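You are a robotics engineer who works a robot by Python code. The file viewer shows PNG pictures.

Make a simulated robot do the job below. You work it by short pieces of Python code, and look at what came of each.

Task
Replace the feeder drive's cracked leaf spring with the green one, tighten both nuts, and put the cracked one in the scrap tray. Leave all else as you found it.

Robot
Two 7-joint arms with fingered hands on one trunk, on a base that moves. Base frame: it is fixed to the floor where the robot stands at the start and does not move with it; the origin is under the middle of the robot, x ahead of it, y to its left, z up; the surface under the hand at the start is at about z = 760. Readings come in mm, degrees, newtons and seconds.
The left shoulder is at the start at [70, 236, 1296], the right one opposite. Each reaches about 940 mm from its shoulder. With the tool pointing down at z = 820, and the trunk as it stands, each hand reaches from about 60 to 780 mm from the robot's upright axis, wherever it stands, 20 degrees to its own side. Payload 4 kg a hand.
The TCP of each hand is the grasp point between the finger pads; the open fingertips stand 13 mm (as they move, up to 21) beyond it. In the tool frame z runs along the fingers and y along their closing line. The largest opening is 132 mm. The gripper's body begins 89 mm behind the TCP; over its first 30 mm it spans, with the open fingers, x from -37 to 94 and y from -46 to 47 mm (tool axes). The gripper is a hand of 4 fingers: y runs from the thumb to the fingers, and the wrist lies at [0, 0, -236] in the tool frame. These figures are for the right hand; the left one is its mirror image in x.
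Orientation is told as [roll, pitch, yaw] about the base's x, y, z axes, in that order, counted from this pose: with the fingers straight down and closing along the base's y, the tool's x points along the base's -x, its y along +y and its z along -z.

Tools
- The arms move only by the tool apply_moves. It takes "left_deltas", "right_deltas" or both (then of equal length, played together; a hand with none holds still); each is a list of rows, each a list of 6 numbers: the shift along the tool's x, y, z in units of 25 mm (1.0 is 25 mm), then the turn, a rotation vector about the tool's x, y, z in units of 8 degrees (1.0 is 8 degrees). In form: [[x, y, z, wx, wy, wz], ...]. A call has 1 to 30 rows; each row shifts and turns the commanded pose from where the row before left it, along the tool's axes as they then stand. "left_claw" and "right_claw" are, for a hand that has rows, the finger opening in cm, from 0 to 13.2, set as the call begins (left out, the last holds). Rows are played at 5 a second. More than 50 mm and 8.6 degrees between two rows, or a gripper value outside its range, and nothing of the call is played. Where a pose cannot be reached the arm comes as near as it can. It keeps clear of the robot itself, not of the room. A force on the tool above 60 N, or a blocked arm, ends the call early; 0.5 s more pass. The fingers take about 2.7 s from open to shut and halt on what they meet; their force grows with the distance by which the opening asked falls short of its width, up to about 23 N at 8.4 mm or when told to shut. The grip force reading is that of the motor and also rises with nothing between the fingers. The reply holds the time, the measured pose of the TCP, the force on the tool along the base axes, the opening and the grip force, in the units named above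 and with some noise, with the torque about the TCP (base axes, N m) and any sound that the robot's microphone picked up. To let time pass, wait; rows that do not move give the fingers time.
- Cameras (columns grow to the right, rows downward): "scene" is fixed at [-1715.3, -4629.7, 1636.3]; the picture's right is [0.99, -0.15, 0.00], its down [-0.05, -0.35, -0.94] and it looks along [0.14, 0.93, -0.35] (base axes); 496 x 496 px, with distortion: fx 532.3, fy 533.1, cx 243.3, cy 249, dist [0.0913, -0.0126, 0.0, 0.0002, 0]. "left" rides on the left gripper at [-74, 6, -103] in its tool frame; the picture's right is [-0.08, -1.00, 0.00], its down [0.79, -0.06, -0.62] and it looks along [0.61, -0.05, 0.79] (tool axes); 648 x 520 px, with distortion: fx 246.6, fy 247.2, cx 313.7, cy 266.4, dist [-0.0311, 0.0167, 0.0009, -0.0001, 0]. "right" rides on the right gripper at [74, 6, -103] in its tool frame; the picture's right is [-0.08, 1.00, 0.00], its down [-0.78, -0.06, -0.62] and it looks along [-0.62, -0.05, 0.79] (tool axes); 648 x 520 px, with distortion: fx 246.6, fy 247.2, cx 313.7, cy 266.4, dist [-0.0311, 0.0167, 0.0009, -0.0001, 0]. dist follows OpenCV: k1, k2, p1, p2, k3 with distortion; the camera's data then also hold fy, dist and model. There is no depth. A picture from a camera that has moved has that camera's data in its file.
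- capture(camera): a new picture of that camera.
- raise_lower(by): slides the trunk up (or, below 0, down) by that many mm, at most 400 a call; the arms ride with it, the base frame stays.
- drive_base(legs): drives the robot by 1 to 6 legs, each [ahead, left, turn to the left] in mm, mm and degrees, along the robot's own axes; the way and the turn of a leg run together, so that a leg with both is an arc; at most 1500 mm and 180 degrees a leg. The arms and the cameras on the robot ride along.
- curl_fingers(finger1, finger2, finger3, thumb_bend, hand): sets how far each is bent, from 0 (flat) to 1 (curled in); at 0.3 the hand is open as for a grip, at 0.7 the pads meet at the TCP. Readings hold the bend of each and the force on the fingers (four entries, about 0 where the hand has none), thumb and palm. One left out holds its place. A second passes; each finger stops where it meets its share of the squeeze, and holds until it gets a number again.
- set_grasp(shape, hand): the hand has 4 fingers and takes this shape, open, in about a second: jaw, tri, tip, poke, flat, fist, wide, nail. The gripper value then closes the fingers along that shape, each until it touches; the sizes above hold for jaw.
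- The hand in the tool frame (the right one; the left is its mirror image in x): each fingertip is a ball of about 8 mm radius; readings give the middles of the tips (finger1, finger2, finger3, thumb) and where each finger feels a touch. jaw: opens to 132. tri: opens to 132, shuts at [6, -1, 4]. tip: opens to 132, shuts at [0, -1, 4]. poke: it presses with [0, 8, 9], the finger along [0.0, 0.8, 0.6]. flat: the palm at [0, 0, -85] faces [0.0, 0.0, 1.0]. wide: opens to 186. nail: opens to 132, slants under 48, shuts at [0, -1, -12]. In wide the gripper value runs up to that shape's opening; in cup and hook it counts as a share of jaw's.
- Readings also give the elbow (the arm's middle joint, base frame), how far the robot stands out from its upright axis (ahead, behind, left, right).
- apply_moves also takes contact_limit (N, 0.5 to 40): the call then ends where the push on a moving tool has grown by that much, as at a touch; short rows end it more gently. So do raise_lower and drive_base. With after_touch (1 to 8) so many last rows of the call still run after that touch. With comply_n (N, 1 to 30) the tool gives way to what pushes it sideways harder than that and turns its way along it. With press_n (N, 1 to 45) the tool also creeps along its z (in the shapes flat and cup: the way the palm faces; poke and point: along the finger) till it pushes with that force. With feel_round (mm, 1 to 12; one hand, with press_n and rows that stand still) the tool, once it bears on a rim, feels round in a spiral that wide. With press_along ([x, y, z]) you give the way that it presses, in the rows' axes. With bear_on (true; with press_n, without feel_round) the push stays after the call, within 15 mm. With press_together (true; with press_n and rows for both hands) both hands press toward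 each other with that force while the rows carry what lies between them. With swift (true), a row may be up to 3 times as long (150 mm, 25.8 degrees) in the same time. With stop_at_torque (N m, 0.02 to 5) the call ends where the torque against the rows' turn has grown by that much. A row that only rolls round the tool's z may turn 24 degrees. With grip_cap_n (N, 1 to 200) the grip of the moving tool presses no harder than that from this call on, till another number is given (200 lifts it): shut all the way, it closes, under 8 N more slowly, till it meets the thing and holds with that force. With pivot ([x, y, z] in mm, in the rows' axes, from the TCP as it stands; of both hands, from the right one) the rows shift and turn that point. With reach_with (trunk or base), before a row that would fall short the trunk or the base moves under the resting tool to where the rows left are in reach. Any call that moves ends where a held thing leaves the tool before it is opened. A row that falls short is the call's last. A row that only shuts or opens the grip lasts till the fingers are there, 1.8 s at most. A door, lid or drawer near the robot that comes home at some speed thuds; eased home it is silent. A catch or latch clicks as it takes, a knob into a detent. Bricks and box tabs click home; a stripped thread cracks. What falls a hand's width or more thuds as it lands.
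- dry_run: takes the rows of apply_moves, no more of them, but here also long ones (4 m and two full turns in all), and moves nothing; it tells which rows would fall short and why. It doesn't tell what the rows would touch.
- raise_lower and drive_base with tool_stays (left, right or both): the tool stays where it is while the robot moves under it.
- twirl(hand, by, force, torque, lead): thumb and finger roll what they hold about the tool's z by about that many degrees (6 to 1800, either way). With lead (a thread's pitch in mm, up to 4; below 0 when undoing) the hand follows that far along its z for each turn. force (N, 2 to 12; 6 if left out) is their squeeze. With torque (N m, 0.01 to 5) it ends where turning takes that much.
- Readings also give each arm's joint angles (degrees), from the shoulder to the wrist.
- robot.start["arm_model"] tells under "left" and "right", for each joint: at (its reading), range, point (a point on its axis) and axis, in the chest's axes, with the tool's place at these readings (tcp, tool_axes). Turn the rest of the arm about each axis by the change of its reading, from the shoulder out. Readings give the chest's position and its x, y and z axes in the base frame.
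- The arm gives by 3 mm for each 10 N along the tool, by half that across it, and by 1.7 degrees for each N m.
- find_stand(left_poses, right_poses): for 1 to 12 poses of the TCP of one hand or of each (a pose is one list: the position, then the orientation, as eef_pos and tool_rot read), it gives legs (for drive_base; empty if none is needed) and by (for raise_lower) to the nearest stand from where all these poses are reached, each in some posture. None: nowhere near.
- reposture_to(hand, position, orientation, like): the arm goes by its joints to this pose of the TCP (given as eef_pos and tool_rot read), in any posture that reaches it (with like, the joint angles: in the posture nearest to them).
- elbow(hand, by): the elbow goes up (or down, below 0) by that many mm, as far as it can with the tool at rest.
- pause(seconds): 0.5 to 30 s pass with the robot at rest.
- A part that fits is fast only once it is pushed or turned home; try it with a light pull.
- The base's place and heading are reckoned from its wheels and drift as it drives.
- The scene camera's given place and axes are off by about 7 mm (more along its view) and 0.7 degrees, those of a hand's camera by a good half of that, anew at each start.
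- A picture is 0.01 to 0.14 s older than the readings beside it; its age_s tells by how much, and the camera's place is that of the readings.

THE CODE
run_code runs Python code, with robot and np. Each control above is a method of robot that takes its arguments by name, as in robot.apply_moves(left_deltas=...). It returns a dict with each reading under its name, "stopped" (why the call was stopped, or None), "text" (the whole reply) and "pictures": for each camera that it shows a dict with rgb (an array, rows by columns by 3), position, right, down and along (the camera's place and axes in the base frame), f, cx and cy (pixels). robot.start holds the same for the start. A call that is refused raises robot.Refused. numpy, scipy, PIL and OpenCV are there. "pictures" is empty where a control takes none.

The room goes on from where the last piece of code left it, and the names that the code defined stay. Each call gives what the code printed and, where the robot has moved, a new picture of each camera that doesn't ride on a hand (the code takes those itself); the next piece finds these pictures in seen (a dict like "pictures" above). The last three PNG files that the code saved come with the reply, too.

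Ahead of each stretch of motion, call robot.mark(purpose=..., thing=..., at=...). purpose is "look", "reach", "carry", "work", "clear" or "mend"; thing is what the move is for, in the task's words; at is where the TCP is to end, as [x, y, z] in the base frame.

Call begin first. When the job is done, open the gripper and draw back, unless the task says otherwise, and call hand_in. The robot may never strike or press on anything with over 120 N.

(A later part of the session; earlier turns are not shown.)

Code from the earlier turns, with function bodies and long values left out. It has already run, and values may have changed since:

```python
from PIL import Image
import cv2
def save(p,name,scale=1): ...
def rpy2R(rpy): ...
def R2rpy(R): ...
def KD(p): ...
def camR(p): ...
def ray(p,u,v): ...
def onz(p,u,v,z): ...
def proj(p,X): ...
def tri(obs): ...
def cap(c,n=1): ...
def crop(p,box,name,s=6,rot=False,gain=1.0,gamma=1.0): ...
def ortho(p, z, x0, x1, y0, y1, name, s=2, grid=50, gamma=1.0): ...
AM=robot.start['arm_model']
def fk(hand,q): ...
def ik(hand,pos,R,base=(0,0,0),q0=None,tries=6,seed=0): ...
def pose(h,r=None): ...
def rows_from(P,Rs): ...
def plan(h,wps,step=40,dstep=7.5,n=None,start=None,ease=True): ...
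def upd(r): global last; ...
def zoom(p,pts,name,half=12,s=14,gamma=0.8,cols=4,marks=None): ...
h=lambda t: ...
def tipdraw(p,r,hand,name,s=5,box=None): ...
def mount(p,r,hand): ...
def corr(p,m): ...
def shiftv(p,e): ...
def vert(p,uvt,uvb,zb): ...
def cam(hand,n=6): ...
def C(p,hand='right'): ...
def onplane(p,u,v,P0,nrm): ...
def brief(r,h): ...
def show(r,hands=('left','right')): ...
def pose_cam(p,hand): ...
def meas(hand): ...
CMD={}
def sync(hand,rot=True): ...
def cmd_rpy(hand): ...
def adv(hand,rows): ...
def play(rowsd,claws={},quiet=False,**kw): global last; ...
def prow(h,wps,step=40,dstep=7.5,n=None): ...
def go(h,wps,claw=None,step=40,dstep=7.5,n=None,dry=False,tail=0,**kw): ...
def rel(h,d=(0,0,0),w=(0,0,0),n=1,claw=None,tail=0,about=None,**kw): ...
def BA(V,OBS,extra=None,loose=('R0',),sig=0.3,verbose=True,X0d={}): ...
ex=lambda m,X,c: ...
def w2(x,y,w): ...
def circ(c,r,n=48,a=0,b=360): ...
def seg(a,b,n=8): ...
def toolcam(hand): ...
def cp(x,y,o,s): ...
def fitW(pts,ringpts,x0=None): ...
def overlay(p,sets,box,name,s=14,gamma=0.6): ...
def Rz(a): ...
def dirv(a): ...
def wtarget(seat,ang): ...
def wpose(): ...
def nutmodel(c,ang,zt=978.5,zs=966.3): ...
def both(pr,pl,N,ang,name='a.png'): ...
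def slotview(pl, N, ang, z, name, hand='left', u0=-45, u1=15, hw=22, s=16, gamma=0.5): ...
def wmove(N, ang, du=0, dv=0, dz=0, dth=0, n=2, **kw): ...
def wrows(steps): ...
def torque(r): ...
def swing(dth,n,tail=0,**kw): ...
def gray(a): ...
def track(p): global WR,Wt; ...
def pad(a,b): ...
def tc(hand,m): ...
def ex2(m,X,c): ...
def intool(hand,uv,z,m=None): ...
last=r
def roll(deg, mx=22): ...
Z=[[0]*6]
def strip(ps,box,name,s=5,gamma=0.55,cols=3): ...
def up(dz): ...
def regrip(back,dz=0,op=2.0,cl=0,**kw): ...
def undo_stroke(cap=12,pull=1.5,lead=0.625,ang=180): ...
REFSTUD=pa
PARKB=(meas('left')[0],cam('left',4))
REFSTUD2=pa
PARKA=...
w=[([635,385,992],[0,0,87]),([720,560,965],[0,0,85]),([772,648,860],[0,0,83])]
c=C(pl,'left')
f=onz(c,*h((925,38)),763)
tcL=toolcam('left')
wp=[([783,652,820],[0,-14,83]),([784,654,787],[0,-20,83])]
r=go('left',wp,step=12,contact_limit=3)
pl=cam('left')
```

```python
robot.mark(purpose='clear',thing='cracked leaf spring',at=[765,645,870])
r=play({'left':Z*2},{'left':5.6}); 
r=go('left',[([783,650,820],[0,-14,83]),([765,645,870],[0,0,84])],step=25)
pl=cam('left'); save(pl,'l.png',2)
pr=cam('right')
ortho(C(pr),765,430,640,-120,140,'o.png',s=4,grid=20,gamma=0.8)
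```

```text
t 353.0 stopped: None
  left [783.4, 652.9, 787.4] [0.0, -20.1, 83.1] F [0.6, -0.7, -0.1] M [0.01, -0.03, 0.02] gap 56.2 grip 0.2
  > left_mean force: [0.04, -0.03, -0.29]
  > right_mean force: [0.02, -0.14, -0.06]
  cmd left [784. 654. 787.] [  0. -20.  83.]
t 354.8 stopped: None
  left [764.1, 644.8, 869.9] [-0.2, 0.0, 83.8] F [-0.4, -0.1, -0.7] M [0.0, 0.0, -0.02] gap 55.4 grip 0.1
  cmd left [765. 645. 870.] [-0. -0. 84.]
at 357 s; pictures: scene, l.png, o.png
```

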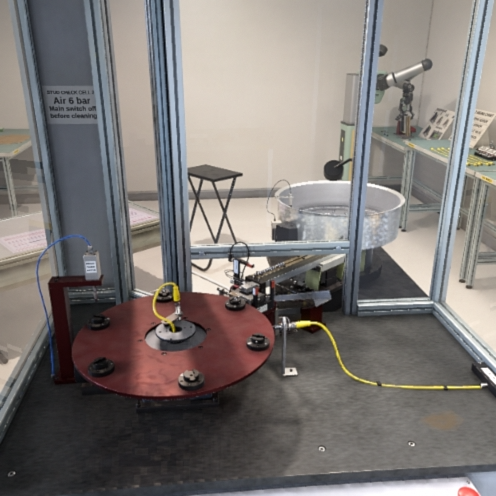

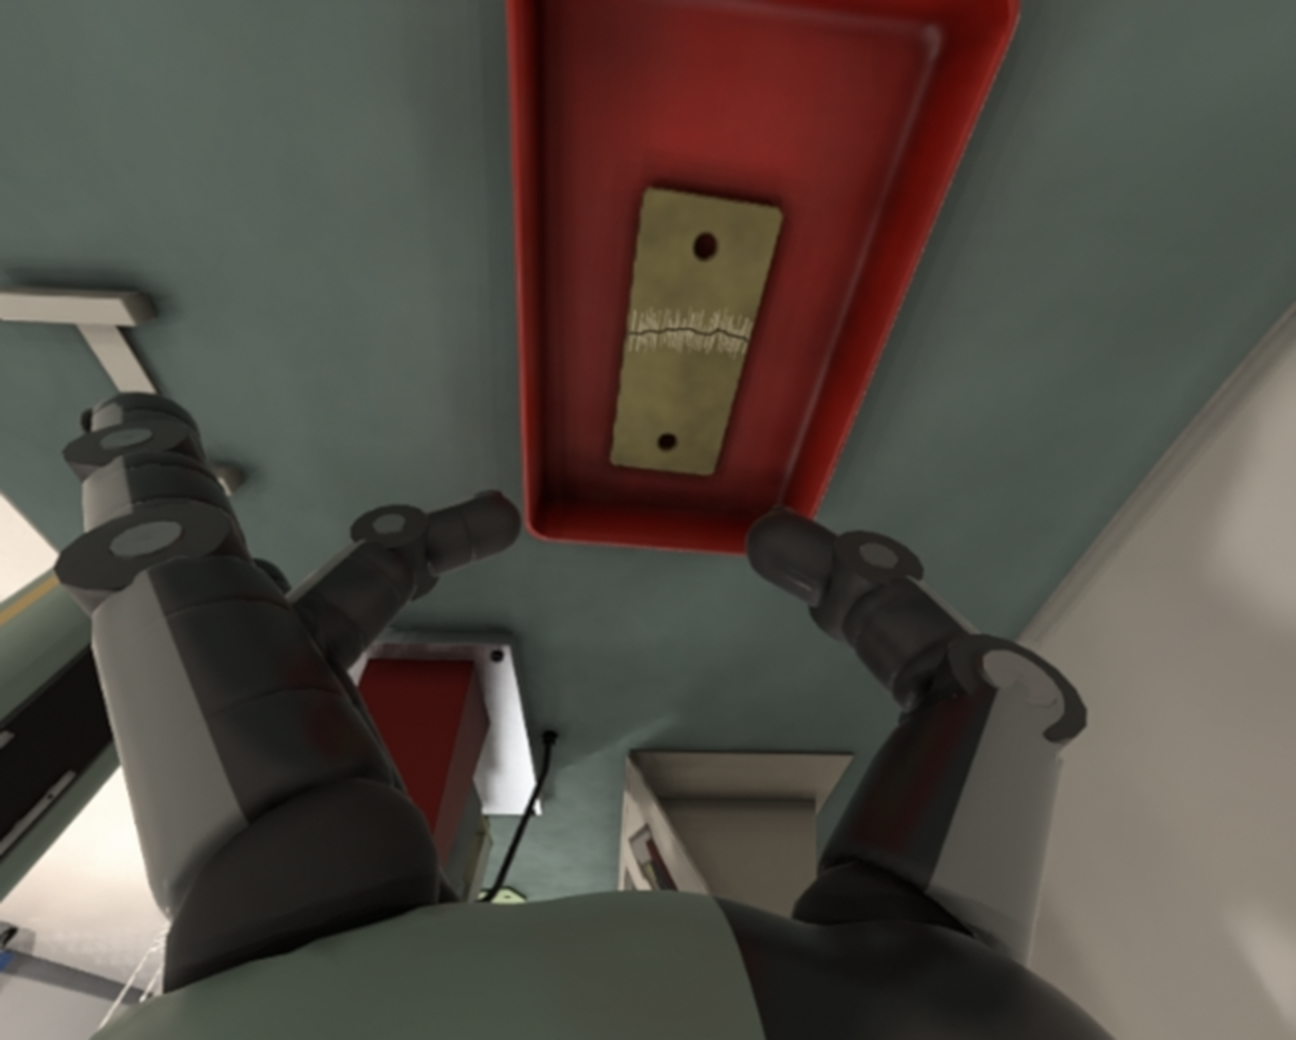

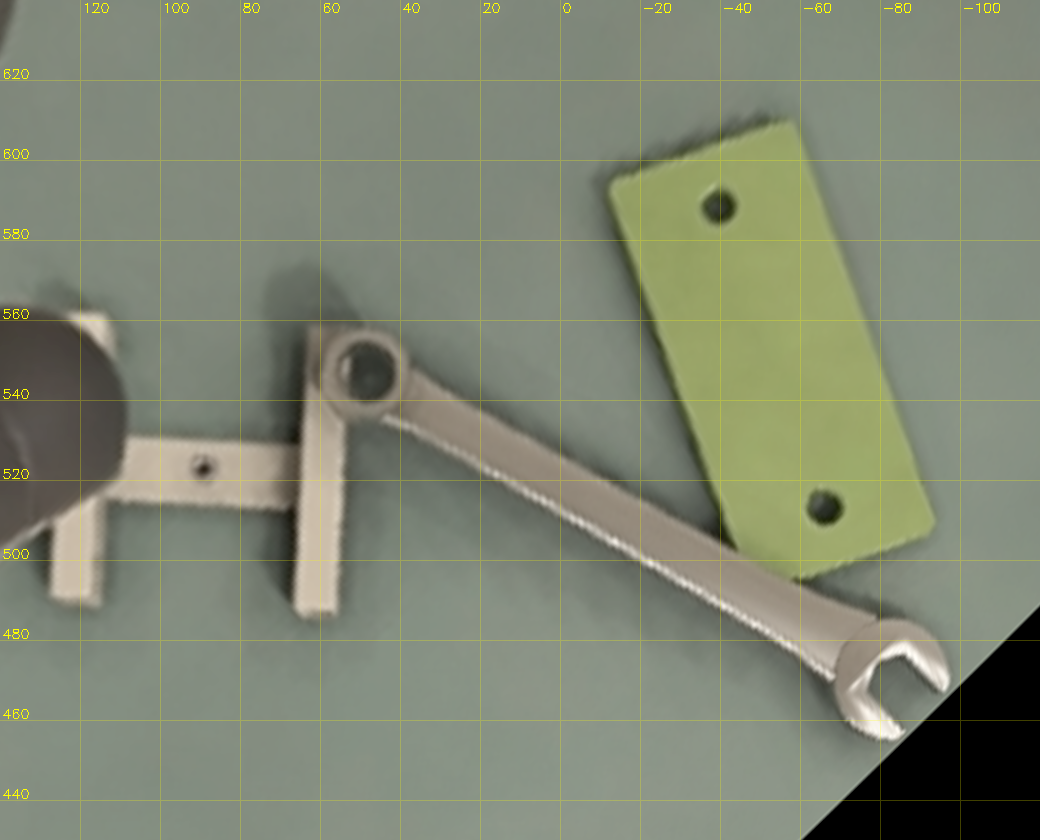

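```python
brief(last,'left'); brief(last,'right')
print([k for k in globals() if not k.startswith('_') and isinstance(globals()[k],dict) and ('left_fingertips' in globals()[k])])
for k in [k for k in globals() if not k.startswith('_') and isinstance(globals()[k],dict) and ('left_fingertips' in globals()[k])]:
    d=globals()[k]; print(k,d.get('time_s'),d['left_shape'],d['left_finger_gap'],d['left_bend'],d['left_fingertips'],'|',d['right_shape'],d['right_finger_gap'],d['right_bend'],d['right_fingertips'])
print(AM['right']['range'])
q=last['right_joint angles']
for pos,yaw in [((550,-54,756),199.6),((550,-54,756),19.6),((616.5,353.5,950),267),((616.5,353.5,950),87),((616.5,353.5,990),267),((616.5,353.5,990),87),((527,19,777),240),((470,-82,756),240)]:
    print(pos,yaw,ik('right',np.array(pos,float),rpy2R([0,0,yaw]),base=(126,187,0),q0=q))
strip([PARKA,PARKB,REFSTUD,pl],(0,100,648,520),'s.png',s=1,cols=2)
```

```text
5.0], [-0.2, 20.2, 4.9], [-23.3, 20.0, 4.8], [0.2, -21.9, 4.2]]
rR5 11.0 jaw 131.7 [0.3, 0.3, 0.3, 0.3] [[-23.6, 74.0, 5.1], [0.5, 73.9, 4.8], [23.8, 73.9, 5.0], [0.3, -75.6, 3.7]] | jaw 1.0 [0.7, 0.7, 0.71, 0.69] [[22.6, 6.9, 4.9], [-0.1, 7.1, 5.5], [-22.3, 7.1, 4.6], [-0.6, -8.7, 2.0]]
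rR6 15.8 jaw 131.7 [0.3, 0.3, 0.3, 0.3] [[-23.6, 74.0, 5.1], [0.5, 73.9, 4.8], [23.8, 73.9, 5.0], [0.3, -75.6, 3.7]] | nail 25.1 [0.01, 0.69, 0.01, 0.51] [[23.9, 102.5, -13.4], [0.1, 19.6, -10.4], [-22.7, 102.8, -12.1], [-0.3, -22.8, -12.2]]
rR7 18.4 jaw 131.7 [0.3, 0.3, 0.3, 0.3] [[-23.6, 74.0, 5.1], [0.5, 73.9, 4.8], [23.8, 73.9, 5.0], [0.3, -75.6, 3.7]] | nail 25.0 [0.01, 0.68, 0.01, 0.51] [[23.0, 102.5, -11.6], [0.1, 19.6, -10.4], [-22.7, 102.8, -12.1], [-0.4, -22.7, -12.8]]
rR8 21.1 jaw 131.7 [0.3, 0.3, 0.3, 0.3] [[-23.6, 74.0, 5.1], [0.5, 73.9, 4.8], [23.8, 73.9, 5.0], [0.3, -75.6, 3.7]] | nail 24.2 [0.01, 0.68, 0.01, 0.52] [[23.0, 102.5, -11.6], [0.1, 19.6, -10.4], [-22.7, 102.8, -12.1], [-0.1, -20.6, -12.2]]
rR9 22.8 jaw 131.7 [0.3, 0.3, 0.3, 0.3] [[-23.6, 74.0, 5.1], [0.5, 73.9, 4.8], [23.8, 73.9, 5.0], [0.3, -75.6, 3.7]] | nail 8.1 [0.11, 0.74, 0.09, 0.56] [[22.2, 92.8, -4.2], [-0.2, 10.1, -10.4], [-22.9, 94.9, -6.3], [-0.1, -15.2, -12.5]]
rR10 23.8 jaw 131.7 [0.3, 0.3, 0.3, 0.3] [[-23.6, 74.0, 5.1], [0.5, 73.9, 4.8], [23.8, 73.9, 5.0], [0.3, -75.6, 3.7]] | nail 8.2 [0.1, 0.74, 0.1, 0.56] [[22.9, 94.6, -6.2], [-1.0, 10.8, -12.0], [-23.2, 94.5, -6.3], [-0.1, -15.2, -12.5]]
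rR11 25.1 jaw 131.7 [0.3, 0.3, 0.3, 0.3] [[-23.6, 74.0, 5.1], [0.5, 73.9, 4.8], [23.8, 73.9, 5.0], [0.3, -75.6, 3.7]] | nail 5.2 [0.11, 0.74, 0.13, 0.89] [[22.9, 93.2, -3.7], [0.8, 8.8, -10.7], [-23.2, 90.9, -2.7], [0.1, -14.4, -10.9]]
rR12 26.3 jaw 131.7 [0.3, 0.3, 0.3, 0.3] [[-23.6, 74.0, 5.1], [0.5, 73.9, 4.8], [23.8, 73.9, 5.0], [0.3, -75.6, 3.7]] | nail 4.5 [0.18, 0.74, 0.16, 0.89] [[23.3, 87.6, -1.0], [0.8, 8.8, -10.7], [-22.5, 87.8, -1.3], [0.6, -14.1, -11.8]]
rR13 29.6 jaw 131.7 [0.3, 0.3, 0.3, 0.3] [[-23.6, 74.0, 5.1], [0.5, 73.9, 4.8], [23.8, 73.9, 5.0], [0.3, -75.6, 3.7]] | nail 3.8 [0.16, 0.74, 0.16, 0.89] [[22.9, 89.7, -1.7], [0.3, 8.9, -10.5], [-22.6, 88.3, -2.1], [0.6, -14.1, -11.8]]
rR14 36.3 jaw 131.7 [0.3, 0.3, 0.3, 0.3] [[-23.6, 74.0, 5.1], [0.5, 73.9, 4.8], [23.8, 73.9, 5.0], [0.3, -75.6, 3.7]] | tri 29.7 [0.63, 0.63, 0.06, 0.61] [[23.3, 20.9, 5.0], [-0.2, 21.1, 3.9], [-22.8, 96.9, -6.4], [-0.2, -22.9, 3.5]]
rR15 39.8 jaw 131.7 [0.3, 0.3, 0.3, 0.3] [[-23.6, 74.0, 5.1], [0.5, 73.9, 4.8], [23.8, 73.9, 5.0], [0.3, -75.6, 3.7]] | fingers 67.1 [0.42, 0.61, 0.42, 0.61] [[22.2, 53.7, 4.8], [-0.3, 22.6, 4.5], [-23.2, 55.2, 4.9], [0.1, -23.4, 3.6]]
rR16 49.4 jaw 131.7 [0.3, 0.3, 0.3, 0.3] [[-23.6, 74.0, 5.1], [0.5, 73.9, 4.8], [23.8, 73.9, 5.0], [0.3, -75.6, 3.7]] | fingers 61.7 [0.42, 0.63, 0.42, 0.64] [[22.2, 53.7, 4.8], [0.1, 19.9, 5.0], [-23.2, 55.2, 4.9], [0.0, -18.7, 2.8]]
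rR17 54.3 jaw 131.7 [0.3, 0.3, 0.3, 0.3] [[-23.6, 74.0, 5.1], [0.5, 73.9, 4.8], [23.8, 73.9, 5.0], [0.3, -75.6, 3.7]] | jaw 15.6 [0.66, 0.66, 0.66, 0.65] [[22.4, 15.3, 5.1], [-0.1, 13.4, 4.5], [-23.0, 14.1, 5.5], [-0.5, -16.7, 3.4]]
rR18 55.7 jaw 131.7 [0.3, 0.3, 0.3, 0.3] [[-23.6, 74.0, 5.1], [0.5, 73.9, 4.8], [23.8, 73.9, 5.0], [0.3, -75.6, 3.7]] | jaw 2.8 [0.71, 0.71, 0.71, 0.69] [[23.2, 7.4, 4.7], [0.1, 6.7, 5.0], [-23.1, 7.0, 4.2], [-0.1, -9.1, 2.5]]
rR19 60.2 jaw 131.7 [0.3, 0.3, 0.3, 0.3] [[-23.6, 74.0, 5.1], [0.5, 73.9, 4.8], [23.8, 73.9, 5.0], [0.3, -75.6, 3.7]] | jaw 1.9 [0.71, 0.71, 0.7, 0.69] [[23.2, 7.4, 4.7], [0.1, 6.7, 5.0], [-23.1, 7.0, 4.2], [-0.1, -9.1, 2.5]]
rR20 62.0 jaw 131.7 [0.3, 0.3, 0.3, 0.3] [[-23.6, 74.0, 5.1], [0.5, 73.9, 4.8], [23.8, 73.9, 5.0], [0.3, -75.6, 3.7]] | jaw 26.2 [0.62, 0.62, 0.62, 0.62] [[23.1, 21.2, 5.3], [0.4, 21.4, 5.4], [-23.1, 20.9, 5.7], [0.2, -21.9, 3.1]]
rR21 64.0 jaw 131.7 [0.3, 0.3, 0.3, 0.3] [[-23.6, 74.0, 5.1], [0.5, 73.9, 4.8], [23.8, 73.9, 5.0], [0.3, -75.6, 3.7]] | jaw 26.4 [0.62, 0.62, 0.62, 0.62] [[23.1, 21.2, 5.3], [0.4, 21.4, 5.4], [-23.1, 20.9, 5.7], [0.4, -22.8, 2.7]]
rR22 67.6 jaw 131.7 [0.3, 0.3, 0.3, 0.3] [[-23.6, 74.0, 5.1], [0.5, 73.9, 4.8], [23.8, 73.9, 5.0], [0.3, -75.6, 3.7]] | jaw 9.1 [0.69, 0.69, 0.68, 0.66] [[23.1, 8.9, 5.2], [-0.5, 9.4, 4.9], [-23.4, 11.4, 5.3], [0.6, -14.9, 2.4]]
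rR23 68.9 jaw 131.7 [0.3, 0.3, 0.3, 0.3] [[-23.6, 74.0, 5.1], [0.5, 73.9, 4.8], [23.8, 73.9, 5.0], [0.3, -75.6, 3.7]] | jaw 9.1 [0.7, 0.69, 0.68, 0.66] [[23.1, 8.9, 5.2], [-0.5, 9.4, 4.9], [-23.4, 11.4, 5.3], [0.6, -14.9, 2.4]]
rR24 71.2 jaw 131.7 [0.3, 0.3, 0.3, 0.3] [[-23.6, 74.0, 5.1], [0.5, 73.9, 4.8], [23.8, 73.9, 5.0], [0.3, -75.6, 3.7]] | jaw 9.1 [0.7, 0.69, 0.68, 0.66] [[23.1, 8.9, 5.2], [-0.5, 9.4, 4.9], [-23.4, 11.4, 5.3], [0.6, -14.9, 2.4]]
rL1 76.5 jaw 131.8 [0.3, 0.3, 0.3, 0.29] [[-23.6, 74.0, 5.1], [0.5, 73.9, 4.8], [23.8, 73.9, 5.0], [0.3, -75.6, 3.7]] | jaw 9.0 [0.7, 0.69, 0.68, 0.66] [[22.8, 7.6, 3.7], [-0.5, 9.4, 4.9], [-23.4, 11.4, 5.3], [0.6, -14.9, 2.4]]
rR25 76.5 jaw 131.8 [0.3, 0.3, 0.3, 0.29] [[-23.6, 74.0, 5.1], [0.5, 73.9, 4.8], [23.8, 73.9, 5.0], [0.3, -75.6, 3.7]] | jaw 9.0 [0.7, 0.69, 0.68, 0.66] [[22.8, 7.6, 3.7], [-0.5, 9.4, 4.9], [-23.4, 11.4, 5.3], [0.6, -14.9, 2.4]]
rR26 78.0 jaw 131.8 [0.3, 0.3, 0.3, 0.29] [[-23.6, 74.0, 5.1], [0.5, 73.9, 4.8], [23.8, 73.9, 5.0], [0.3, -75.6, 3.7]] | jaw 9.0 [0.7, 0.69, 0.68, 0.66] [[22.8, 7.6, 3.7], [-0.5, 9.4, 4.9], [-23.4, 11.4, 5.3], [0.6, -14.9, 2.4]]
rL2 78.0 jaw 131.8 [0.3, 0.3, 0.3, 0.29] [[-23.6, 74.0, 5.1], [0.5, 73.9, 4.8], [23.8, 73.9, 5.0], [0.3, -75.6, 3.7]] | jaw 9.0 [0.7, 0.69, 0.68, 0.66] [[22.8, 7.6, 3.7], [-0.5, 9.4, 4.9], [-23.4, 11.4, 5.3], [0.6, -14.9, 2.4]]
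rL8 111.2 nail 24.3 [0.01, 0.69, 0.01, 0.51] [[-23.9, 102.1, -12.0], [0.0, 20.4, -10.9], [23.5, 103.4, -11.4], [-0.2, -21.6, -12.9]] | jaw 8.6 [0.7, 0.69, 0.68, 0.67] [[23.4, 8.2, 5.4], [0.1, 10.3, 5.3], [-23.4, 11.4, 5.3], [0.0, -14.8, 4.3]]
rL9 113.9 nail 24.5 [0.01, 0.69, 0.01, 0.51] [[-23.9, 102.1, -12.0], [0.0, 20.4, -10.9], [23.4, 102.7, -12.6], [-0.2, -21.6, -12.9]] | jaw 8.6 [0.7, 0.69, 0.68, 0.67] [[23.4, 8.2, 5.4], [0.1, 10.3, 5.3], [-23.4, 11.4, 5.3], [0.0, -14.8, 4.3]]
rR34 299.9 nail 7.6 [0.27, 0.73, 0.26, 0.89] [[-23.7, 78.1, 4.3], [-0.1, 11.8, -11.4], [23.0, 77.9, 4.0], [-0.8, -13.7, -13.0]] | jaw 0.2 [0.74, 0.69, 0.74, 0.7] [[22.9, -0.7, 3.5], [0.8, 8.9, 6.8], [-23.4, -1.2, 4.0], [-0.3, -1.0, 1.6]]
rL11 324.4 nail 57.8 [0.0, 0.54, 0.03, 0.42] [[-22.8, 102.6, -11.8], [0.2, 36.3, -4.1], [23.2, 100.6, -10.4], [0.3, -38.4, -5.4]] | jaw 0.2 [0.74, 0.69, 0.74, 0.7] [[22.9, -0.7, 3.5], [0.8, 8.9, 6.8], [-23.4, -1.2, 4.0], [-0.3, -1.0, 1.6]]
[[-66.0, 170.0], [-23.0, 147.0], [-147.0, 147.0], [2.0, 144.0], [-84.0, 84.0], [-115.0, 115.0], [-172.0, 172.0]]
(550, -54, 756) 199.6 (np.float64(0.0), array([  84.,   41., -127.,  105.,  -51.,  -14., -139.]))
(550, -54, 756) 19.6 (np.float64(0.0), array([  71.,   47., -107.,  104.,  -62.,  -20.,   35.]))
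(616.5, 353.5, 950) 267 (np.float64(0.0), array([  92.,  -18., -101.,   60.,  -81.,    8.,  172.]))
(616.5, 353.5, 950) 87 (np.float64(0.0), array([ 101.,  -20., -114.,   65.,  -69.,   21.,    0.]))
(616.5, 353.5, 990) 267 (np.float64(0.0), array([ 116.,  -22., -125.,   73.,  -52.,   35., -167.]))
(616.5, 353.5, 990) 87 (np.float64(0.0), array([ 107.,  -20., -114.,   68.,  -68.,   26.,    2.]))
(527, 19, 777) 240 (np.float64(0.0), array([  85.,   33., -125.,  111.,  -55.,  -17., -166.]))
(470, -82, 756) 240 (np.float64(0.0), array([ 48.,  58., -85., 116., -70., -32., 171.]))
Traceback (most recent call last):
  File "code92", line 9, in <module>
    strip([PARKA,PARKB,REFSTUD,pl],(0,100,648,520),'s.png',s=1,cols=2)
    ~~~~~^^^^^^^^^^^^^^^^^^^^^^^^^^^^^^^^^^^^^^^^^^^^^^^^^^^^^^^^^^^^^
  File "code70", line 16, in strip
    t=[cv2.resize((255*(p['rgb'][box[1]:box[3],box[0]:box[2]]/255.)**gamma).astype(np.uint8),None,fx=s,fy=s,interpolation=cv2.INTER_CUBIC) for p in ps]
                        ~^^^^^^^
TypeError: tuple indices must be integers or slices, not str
at 357 s; pictures: none, as the robot has not moved
```

```python
brief(last,'left')
print([type(x) for x in PARKA],[x for x in PARKA if not isinstance(x,dict)],[x for x in PARKB if not isinstance(x,dict)],type(REFSTUD),type(REFSTUD2))
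c=C(pr)
for nm,(a,b) in dict(head=(905,672),ring=(366,373)).items(): print(nm,640-b/4,140-a/4)
print(last['right_joint angles'])
wpR=[([480,-20,930],[0,0,130]),([482,-60,820],[0,0,200])]
go('right',wpR,dstep=8,dry=True)
wpL=[([620,590,880],[0,0,87]),([479.5,481.5,830],[0,0,90])]
go('left',wpL,dry=True)
```

```text
bend [0.01, 0.55, 0.02, 0.42]
    finger forces [0.0, 0.0, 0.0, 0.0, 0.0, 0.0]
    fingertips [[-22.8, 102.2, -12.4], [0.1, 35.5, -5.7], [24.0, 99.1, -10.2], [0.1, -38.2, -7.7]]
    joint angles [90.2, 37.7, -120.0, 47.3, -66.9, 19.8, -82.6]
[<class 'numpy.ndarray'>, <class 'dict'>] [array([477.82416619, 411.4724937 , 759.6071129 ])] [array([479.46297507, 481.90650647, 759.89669986])] <class 'dict'> <class 'dict'>
head 472.0 -86.25
ring 546.75 48.5
[117.7, 28.1, -111.8, 139.1, -66.1, 9.6, 60.5]
21 every row is in reach
right fingertips at the last pose, as now bent (base frame): [[503.0, -49.0, 814.0], [485.0, -66.0, 810.0], [460.0, -65.0, 814.0], [482.0, -57.0, 816.0]]
10 every row is in reach
left fingertips at the last pose, as now bent (base frame): [[377.0, 504.0, 841.0], [443.0, 481.0, 835.0], [379.0, 458.0, 839.0], [517.0, 481.0, 836.0]]
at 359 s; pictures: scene
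```

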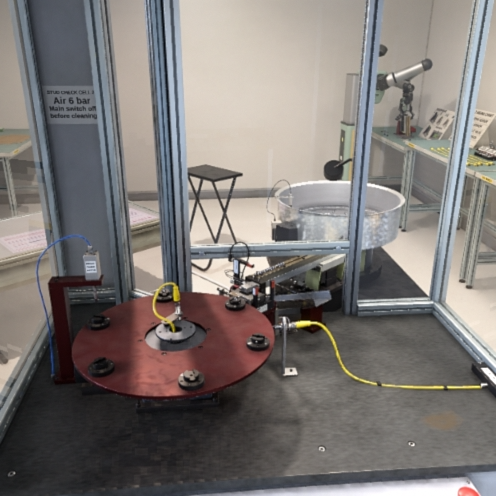

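```python
robot.mark(purpose='mend',thing='wrench lying over the green spring',at=[481,-62,765])
last=robot.set_grasp(shape='nail',hand='right')
rR=prow('right',wpR,dstep=8); rL=prow('left',wpL,n=len(rR))
r=play({'right':rR,'left':rL},{'right':5.3,'left':2.4}); brief(r,'right')
pr2=cam('right'); save(pr2,'r.png',2)
ortho(C(pr2),765,420,600,-130,70,'o.png',s=5,grid=20,gamma=0.8)
```

```text
t 365.7 stopped: None
  right [482.3, -57.4, 817.1] [-0.5, 0.0, -159.8] F [0.0, -1.0, -1.1] M [0.01, -0.03, -0.03] gap 53.4 grip 0.1
  left [478.8, 480.4, 829.0] [0.1, -0.2, 89.7] F [0.1, -0.3, 0.6] M [0.01, -0.03, 0.01] gap 25.0 grip 0.0
  cmd right [482. -60. 820.] [  0.   0. 200.]
  cmd left [479.5 481.5 830. ] [-0.  0. 90.]
    bend [0.0, 0.56, 0.0, 0.42]
    finger forces [0.1, 0.1, 0.1, 0.0, 0.0, 0.1]
    fingertips [[23.5, 102.7, -11.9], [-0.6, 34.4, -7.1], [-22.9, 102.2, -12.8], [0.0, -35.7, -8.9]]
    joint angles [89.2, 51.4, -124.9, 125.5, -59.6, -19.9, -131.4]
at 366 s; pictures: scene, r.png, o.png
```

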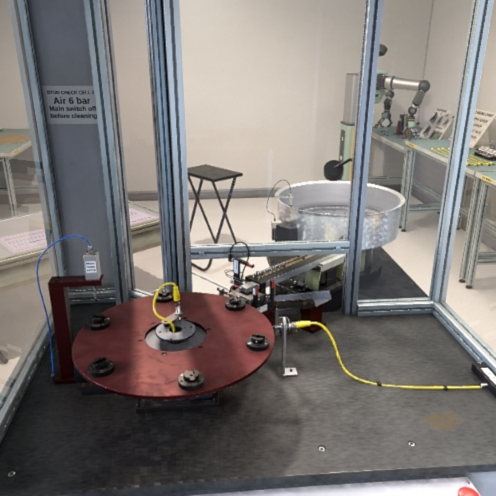

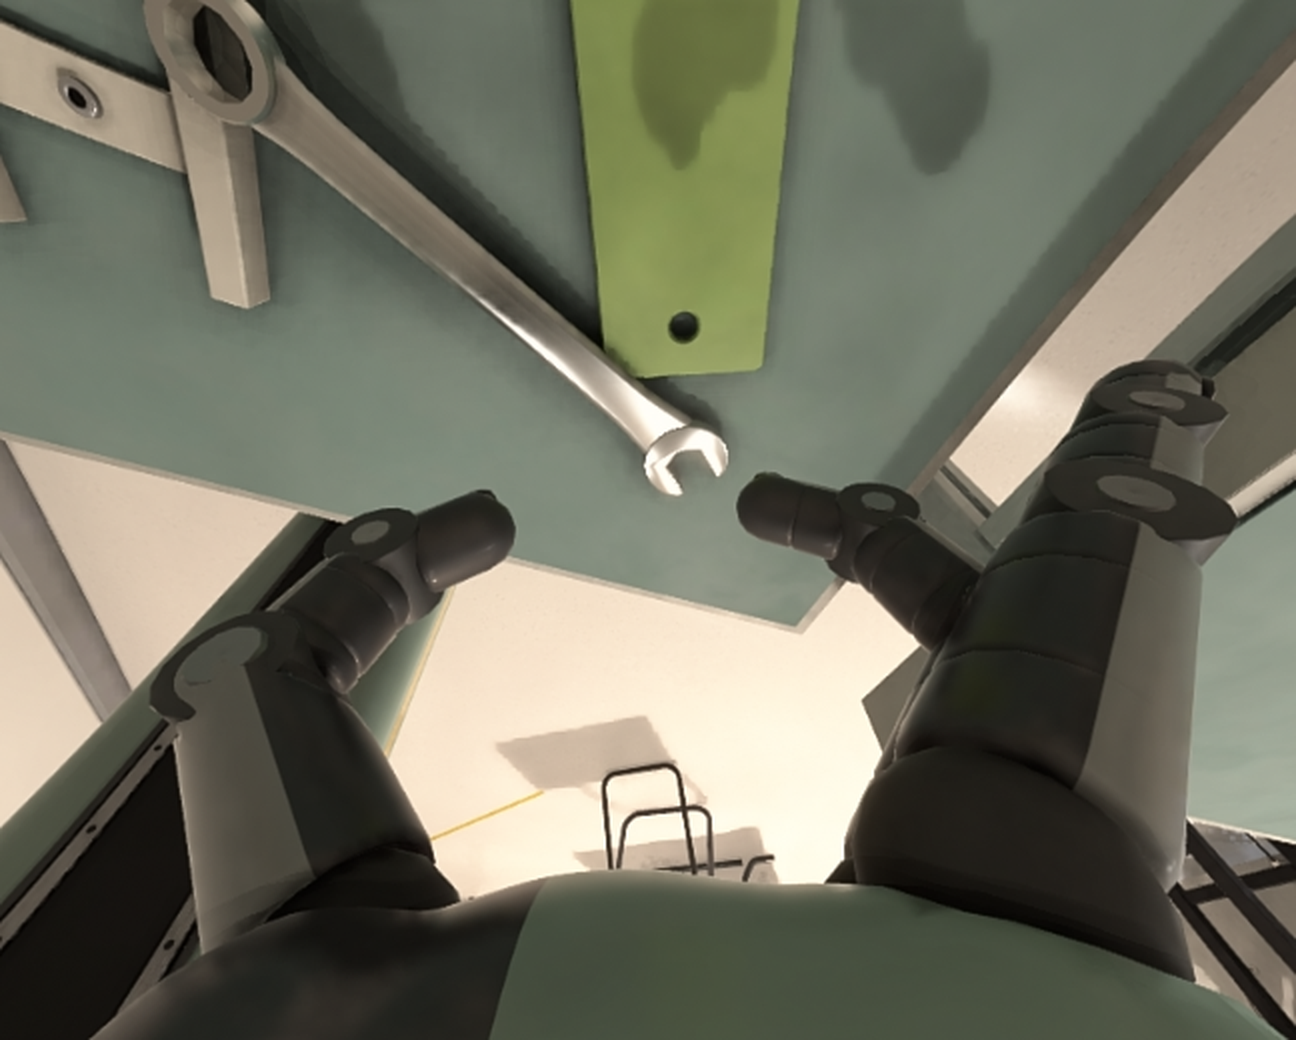

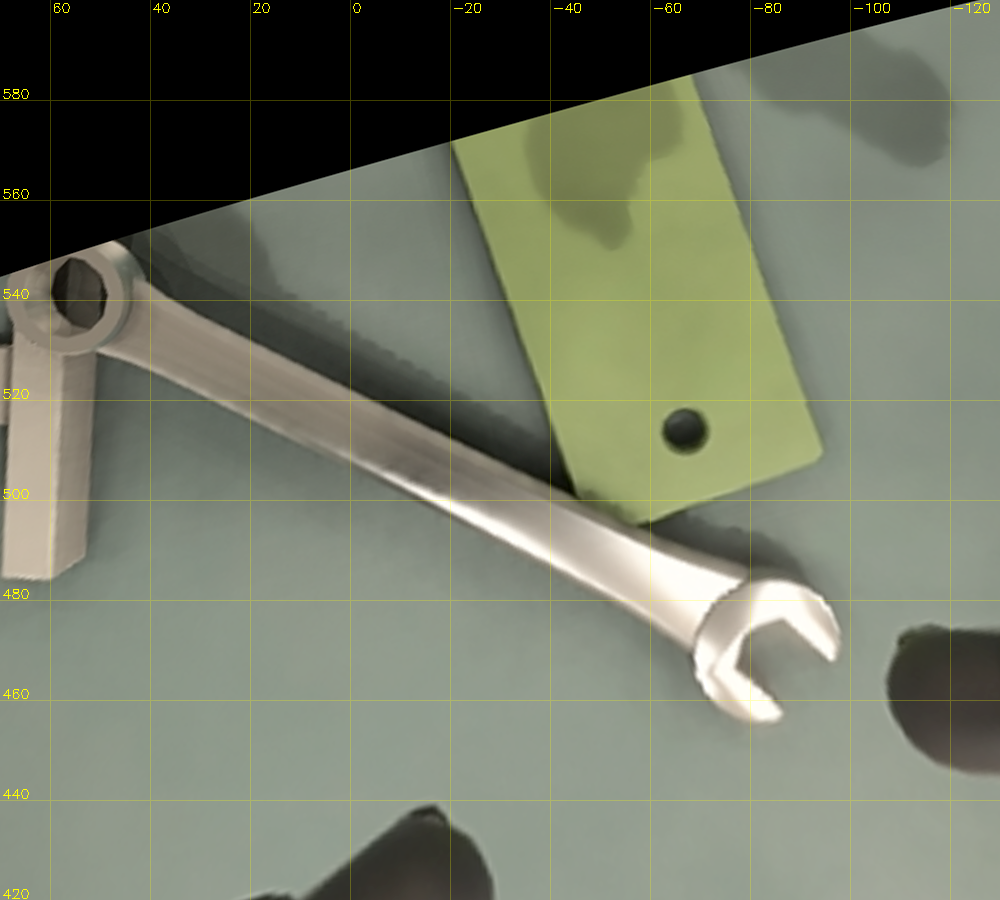

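```python
sync('right',rot=False); print(CMD['right'][0])
r=go('right',[([480,-64.9,775],[0,0,200])],step=25,quiet=True); print(r['stopped'],r['right_eef_pos'])
e=np.array([480,-64.9,762.5])+26*dirv(143)
r=go('right',[([480,-64.9,762.5],[0,0,200])],step=7,contact_limit=3)
if not r['stopped']:
    r=go('right',[(e,[0,0,200])],step=5,contact_limit=4)
pr3=cam('right'); save(pr3,'r.png',2)
```

```text
[482.77791326 -57.37116151 817.59048612]
None [479.3, -66.2, 776.6]
t 368.1 stopped: stopped in row 3 (right hand): the force on the tool changed by as much as was asked; the commanded pose now lies on the row's line, as far along as the tool got
  right [479.4, -65.7, 760.5] [-0.4, -0.1, -159.8] F [-0.9, -1.0, 3.4] M [-0.05, -0.02, 0.0] gap 52.9 grip 0.0
  cmd right [479.8 -65.2 761. ] [  0.   0. 200.]
at 368 s; pictures: scene, r.png
```

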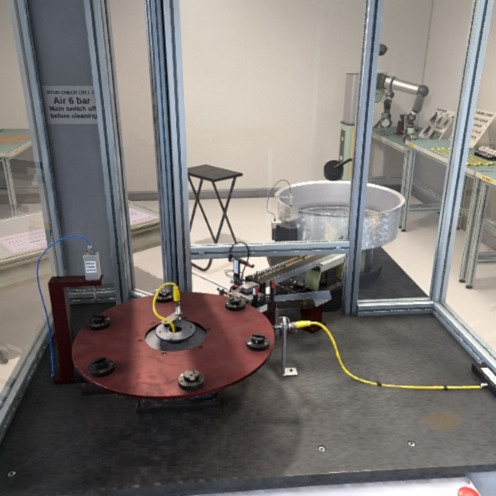

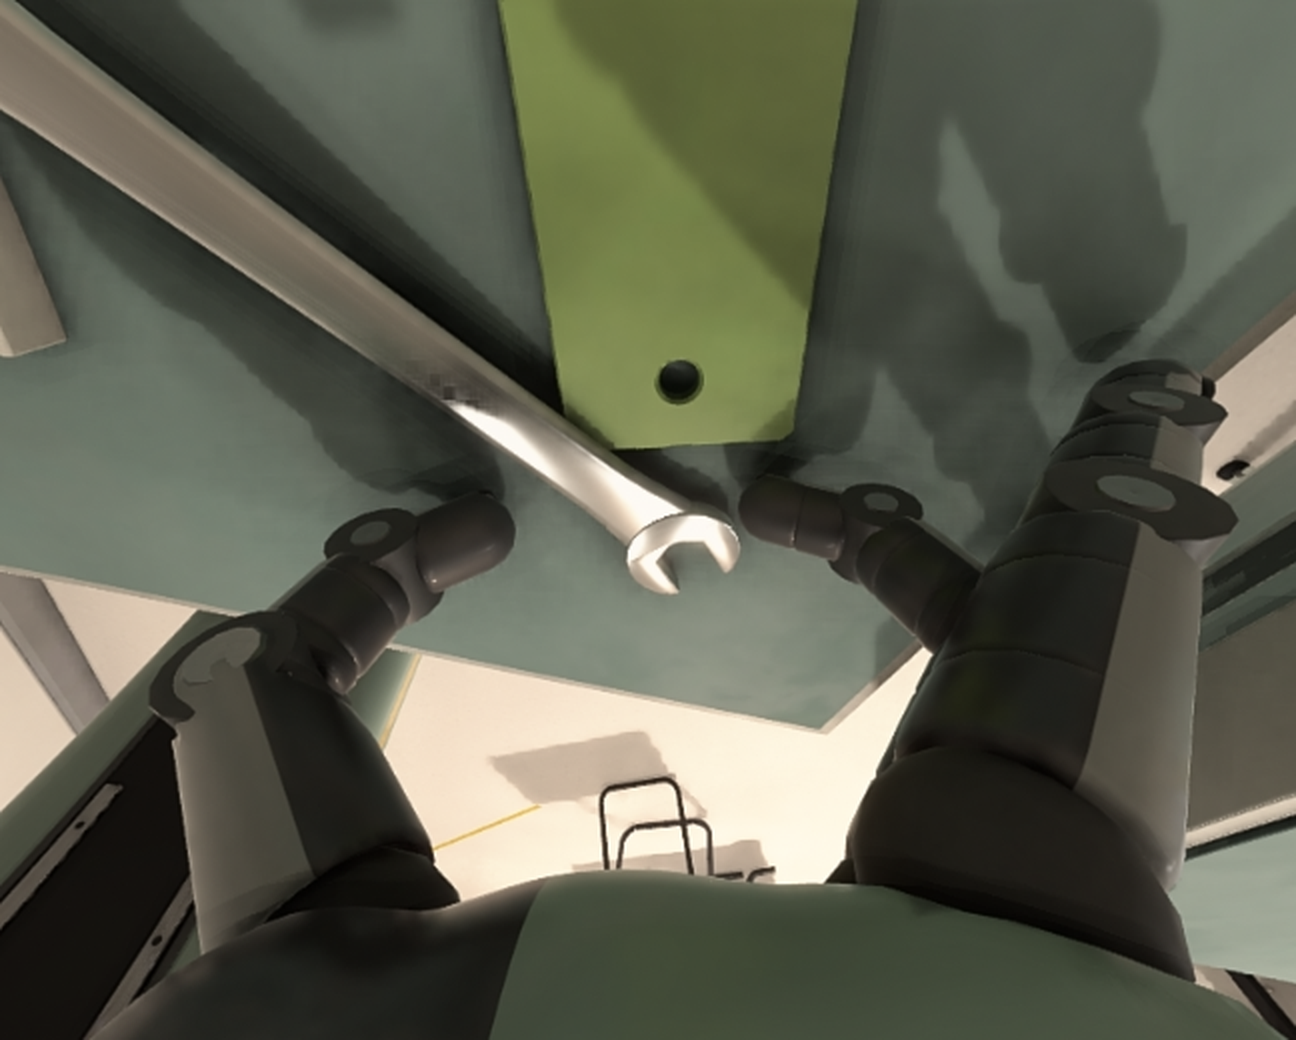

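```python
r=go('right',[([478.5,-64,763.2],[0,0,200]),(e+[0,0,0.7],[0,0,200])],step=4.5,contact_limit=4)
pr3=cam('right'); save(pr3,'r.png',2)
```

```text
t 370.1 stopped: None
  right [458.1, -48.0, 763.0] [-0.5, 0.0, -159.8] F [0.1, -0.4, 0.2] M [0.03, 0.02, -0.01] gap 53.4 grip 0.1
  cmd right [459.2 -49.3 763.2] [  0.   0. 200.]
at 370 s; pictures: scene, r.png
```

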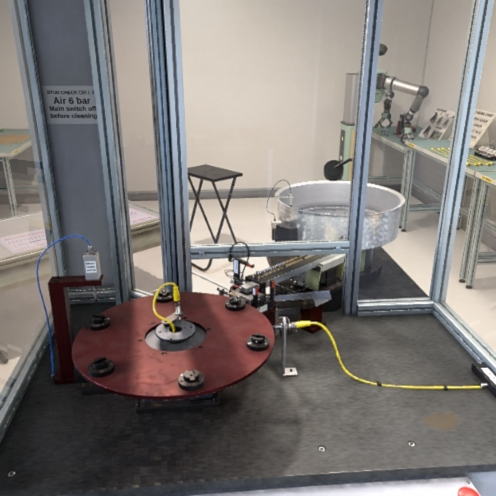

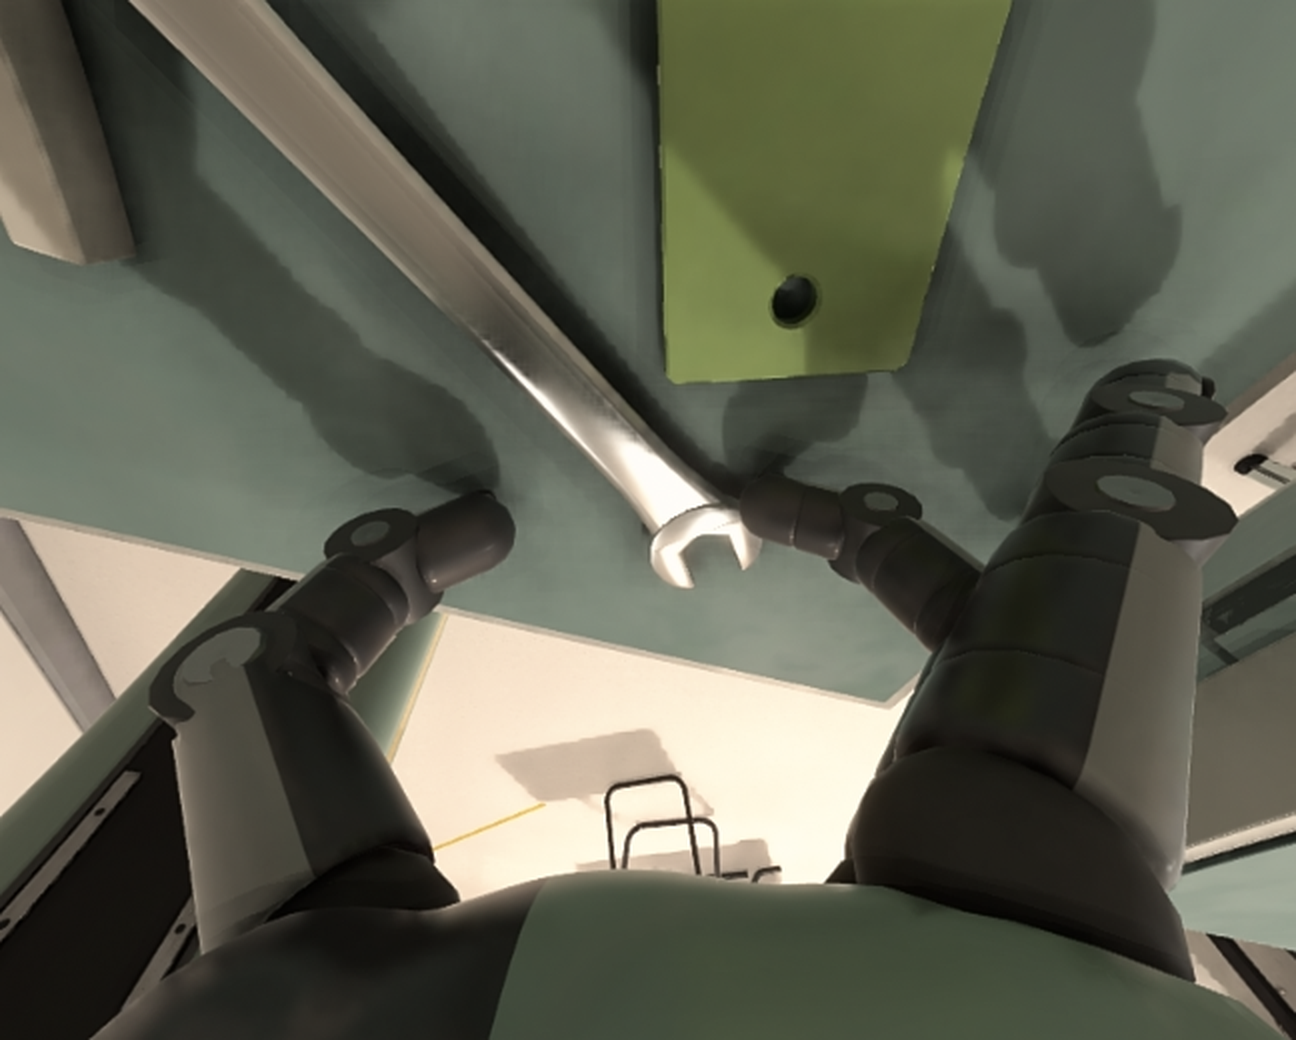

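```python
robot.mark(purpose='reach',thing='green leaf spring',at=[550.5,-54,760])
r=go('right',[([466,-52,788],[0,0,200]),([520,-55,792],[0,0,199.8]),([550.5,-54.5,772],[0,0,199.6])],step=22)
pg=cam('right'); save(pg,'r.png',2)
P,R=meas('right'); print(P,R2rpy(R))
def toolview(p,hand,z,name,x0=-70,x1=70,y0=-50,y1=50,s=8,gamma=0.7,lines=True):
    c=toolcam(hand); xs=np.arange(x1,x0,-1/s); ys=np.arange(y0,y1,1/s)
    X,Y=np.meshgrid(xs,ys,indexing='ij'); Pp=np.stack([X.ravel(),Y.ravel(),np.full(X.size,z)],1)
    uv=proj(c,Pp).reshape(len(xs),len(ys),2).astype(np.float32)
    im=cv2.remap(p['rgb'],uv[...,0],uv[...,1],cv2.INTER_CUBIC); im=np.ascontiguousarray((255*(im/255.)**gamma).astype(np.uint8))
    if lines:
        ov=im.copy()
        for x in np.arange(np.ceil(x0/10)*10,x1,10): cv2.line(ov,(0,int((x1-x)*s)),(im.shape[1],int((x1-x)*s)),(255,255,0),1); cv2.putText(im,str(int(x)),(2,int((x1-x)*s)-2),0,0.45,(255,255,0),1)
        for y in np.arange(np.ceil(y0/10)*10,y1,10): cv2.line(ov,(int((y-y0)*s),0),(int((y-y0)*s),im.shape[0]),(255,255,0),1); cv2.putText(im,str(int(y)),(int((y-y0)*s)+2,12),0,0.45,(255,255,0),1)
        im=cv2.addWeighted(im,0.65,ov,0.35,0)
    if name: Image.fromarray(im).save(name)
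    return im
toolview(pg,'right',P[2]-764.3,'t.png');
```

```text
t 371.9 stopped: None
  right [551.6, -53.1, 772.5] [-0.6, 0.1, -160.2] F [-0.5, -0.6, -0.4] M [-0.03, -0.01, 0.02] gap 53.4 grip 0.1
  cmd right [550.5 -54.5 772. ] [  0.    0.  199.6]
[552.33849326 -53.98702674 772.82916666] [-5.22103798e-01  8.24721603e-02 -1.60237284e+02]
at 372 s; pictures: scene, r.png, t.png
```

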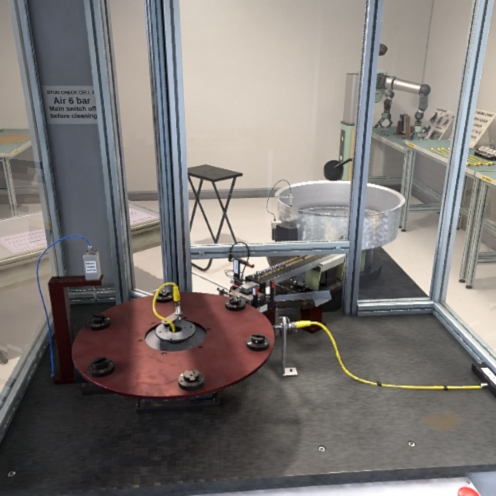

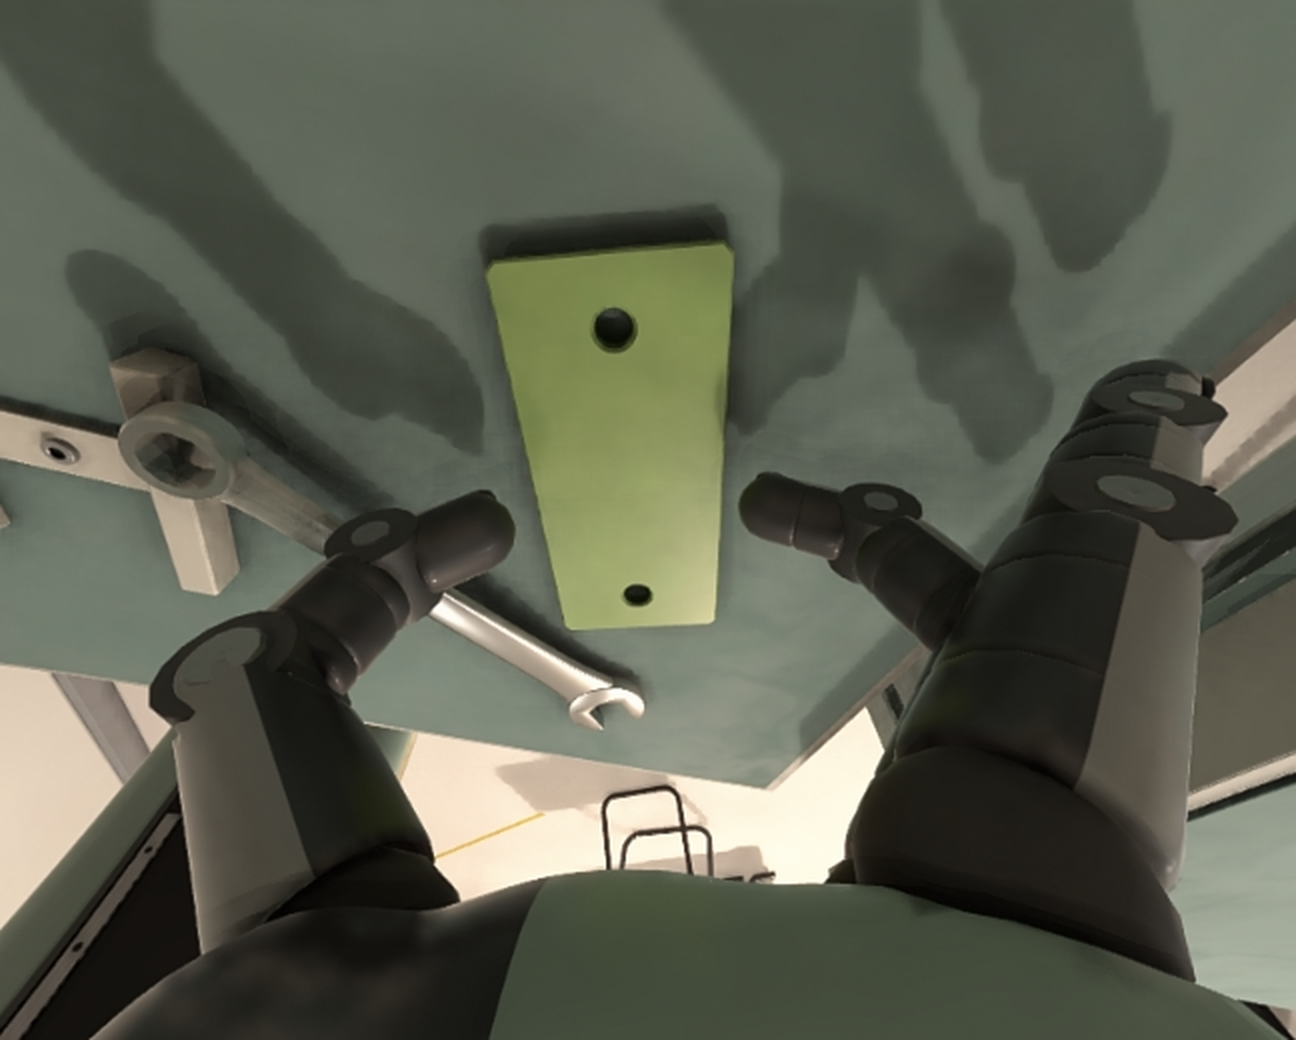

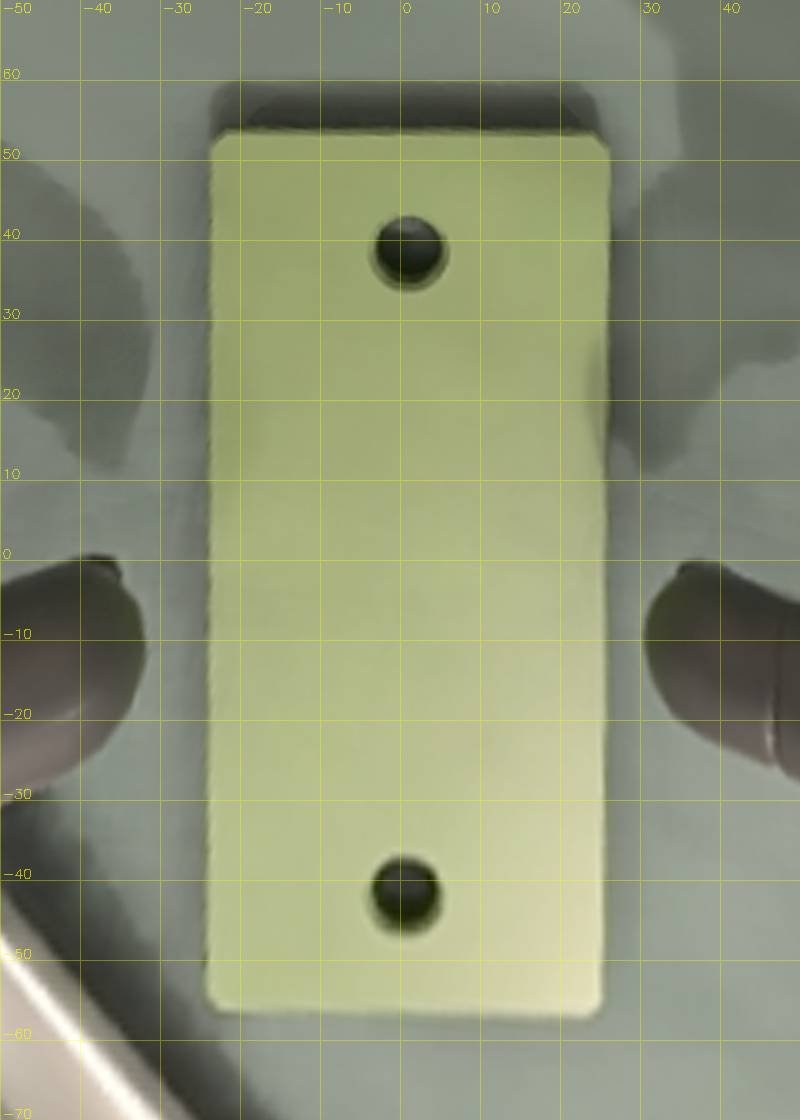

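```python
P,R=CMD['right']; d=R@np.array([-1.5,1.2,0])
r=go('right',[(P+d+[0,0,-4],[0.4,0,199.6]),(P+d+[0,0,-10],[0.4,0,199.6])],step=5,quiet=True)
r=play({'right':Z*4},press_n=5); brief(r,'right')
r=play({'right':Z*5},{'right':0},press_n=5,grip_cap_n=5); brief(r,'right')
pg=cam('right'); crop(pg,(160,100,480,340),'r.png',4,gamma=0.7)
```

```text
t 374.1 stopped: None
  right [549.9, -54.4, 761.0] [0.1, 0.0, -160.3] F [-0.3, 0.2, 5.6] M [0.03, 0.01, 0.01] gap 53.0 grip 0.1
  > left_mean force: [-0.16, 0.05, -0.09]
  > right_mean force: [-0.41, -0.19, 3.95]
  cmd right [550.1 -54.9 761.3] [  0.4   0.  199.6]
    bend [0.0, 0.56, 0.0, 0.42]
    finger forces [0.1, 2.0, 0.0, 0.1, 3.0, 0.1]
    fingertips [[23.5, 102.7, -11.9], [-0.6, 35.4, -8.0], [-22.9, 102.2, -12.8], [0.0, -35.7, -8.9]]
    touch [None, [0.1, 32.1, 1.8], None, [0.0, -33.2, 1.1]]
    joint angles [79.4, 44.8, -119.1, 106.2, -56.2, -17.0, -141.4]
t 375.5 stopped: None
  right [550.8, -54.0, 759.7] [0.4, 0.1, -160.2] F [-1.2, -1.3, 6.0] M [-0.3, -0.12, 0.0] gap 44.5 grip 5.1
  > left_mean force: [0.21, -0.07, -0.26]
  > right_mean force: [-0.02, -0.41, 2.55]
  cmd right [550.3 -54.1 759.2] [  0.4   0.  199.6]
    bend [0.07, 0.63, 0.07, 0.42]
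    finger forces [1.6, 3.7, 1.6, 0.0, 4.6, 0.0]
    fingertips [[22.6, 96.2, -7.2], [0.1, 27.1, -10.5], [-23.2, 96.1, -7.1], [0.4, -33.1, -12.4]]
    touch [[22.9, 96.1, 0.3], [1.2, 21.9, -4.9], [-22.6, 96.5, -0.4], [-0.3, -26.5, -5.2]]
    joint angles [79.2, 44.5, -119.2, 105.9, -56.2, -17.3, -141.3]
at 376 s; pictures: scene, r.png
```

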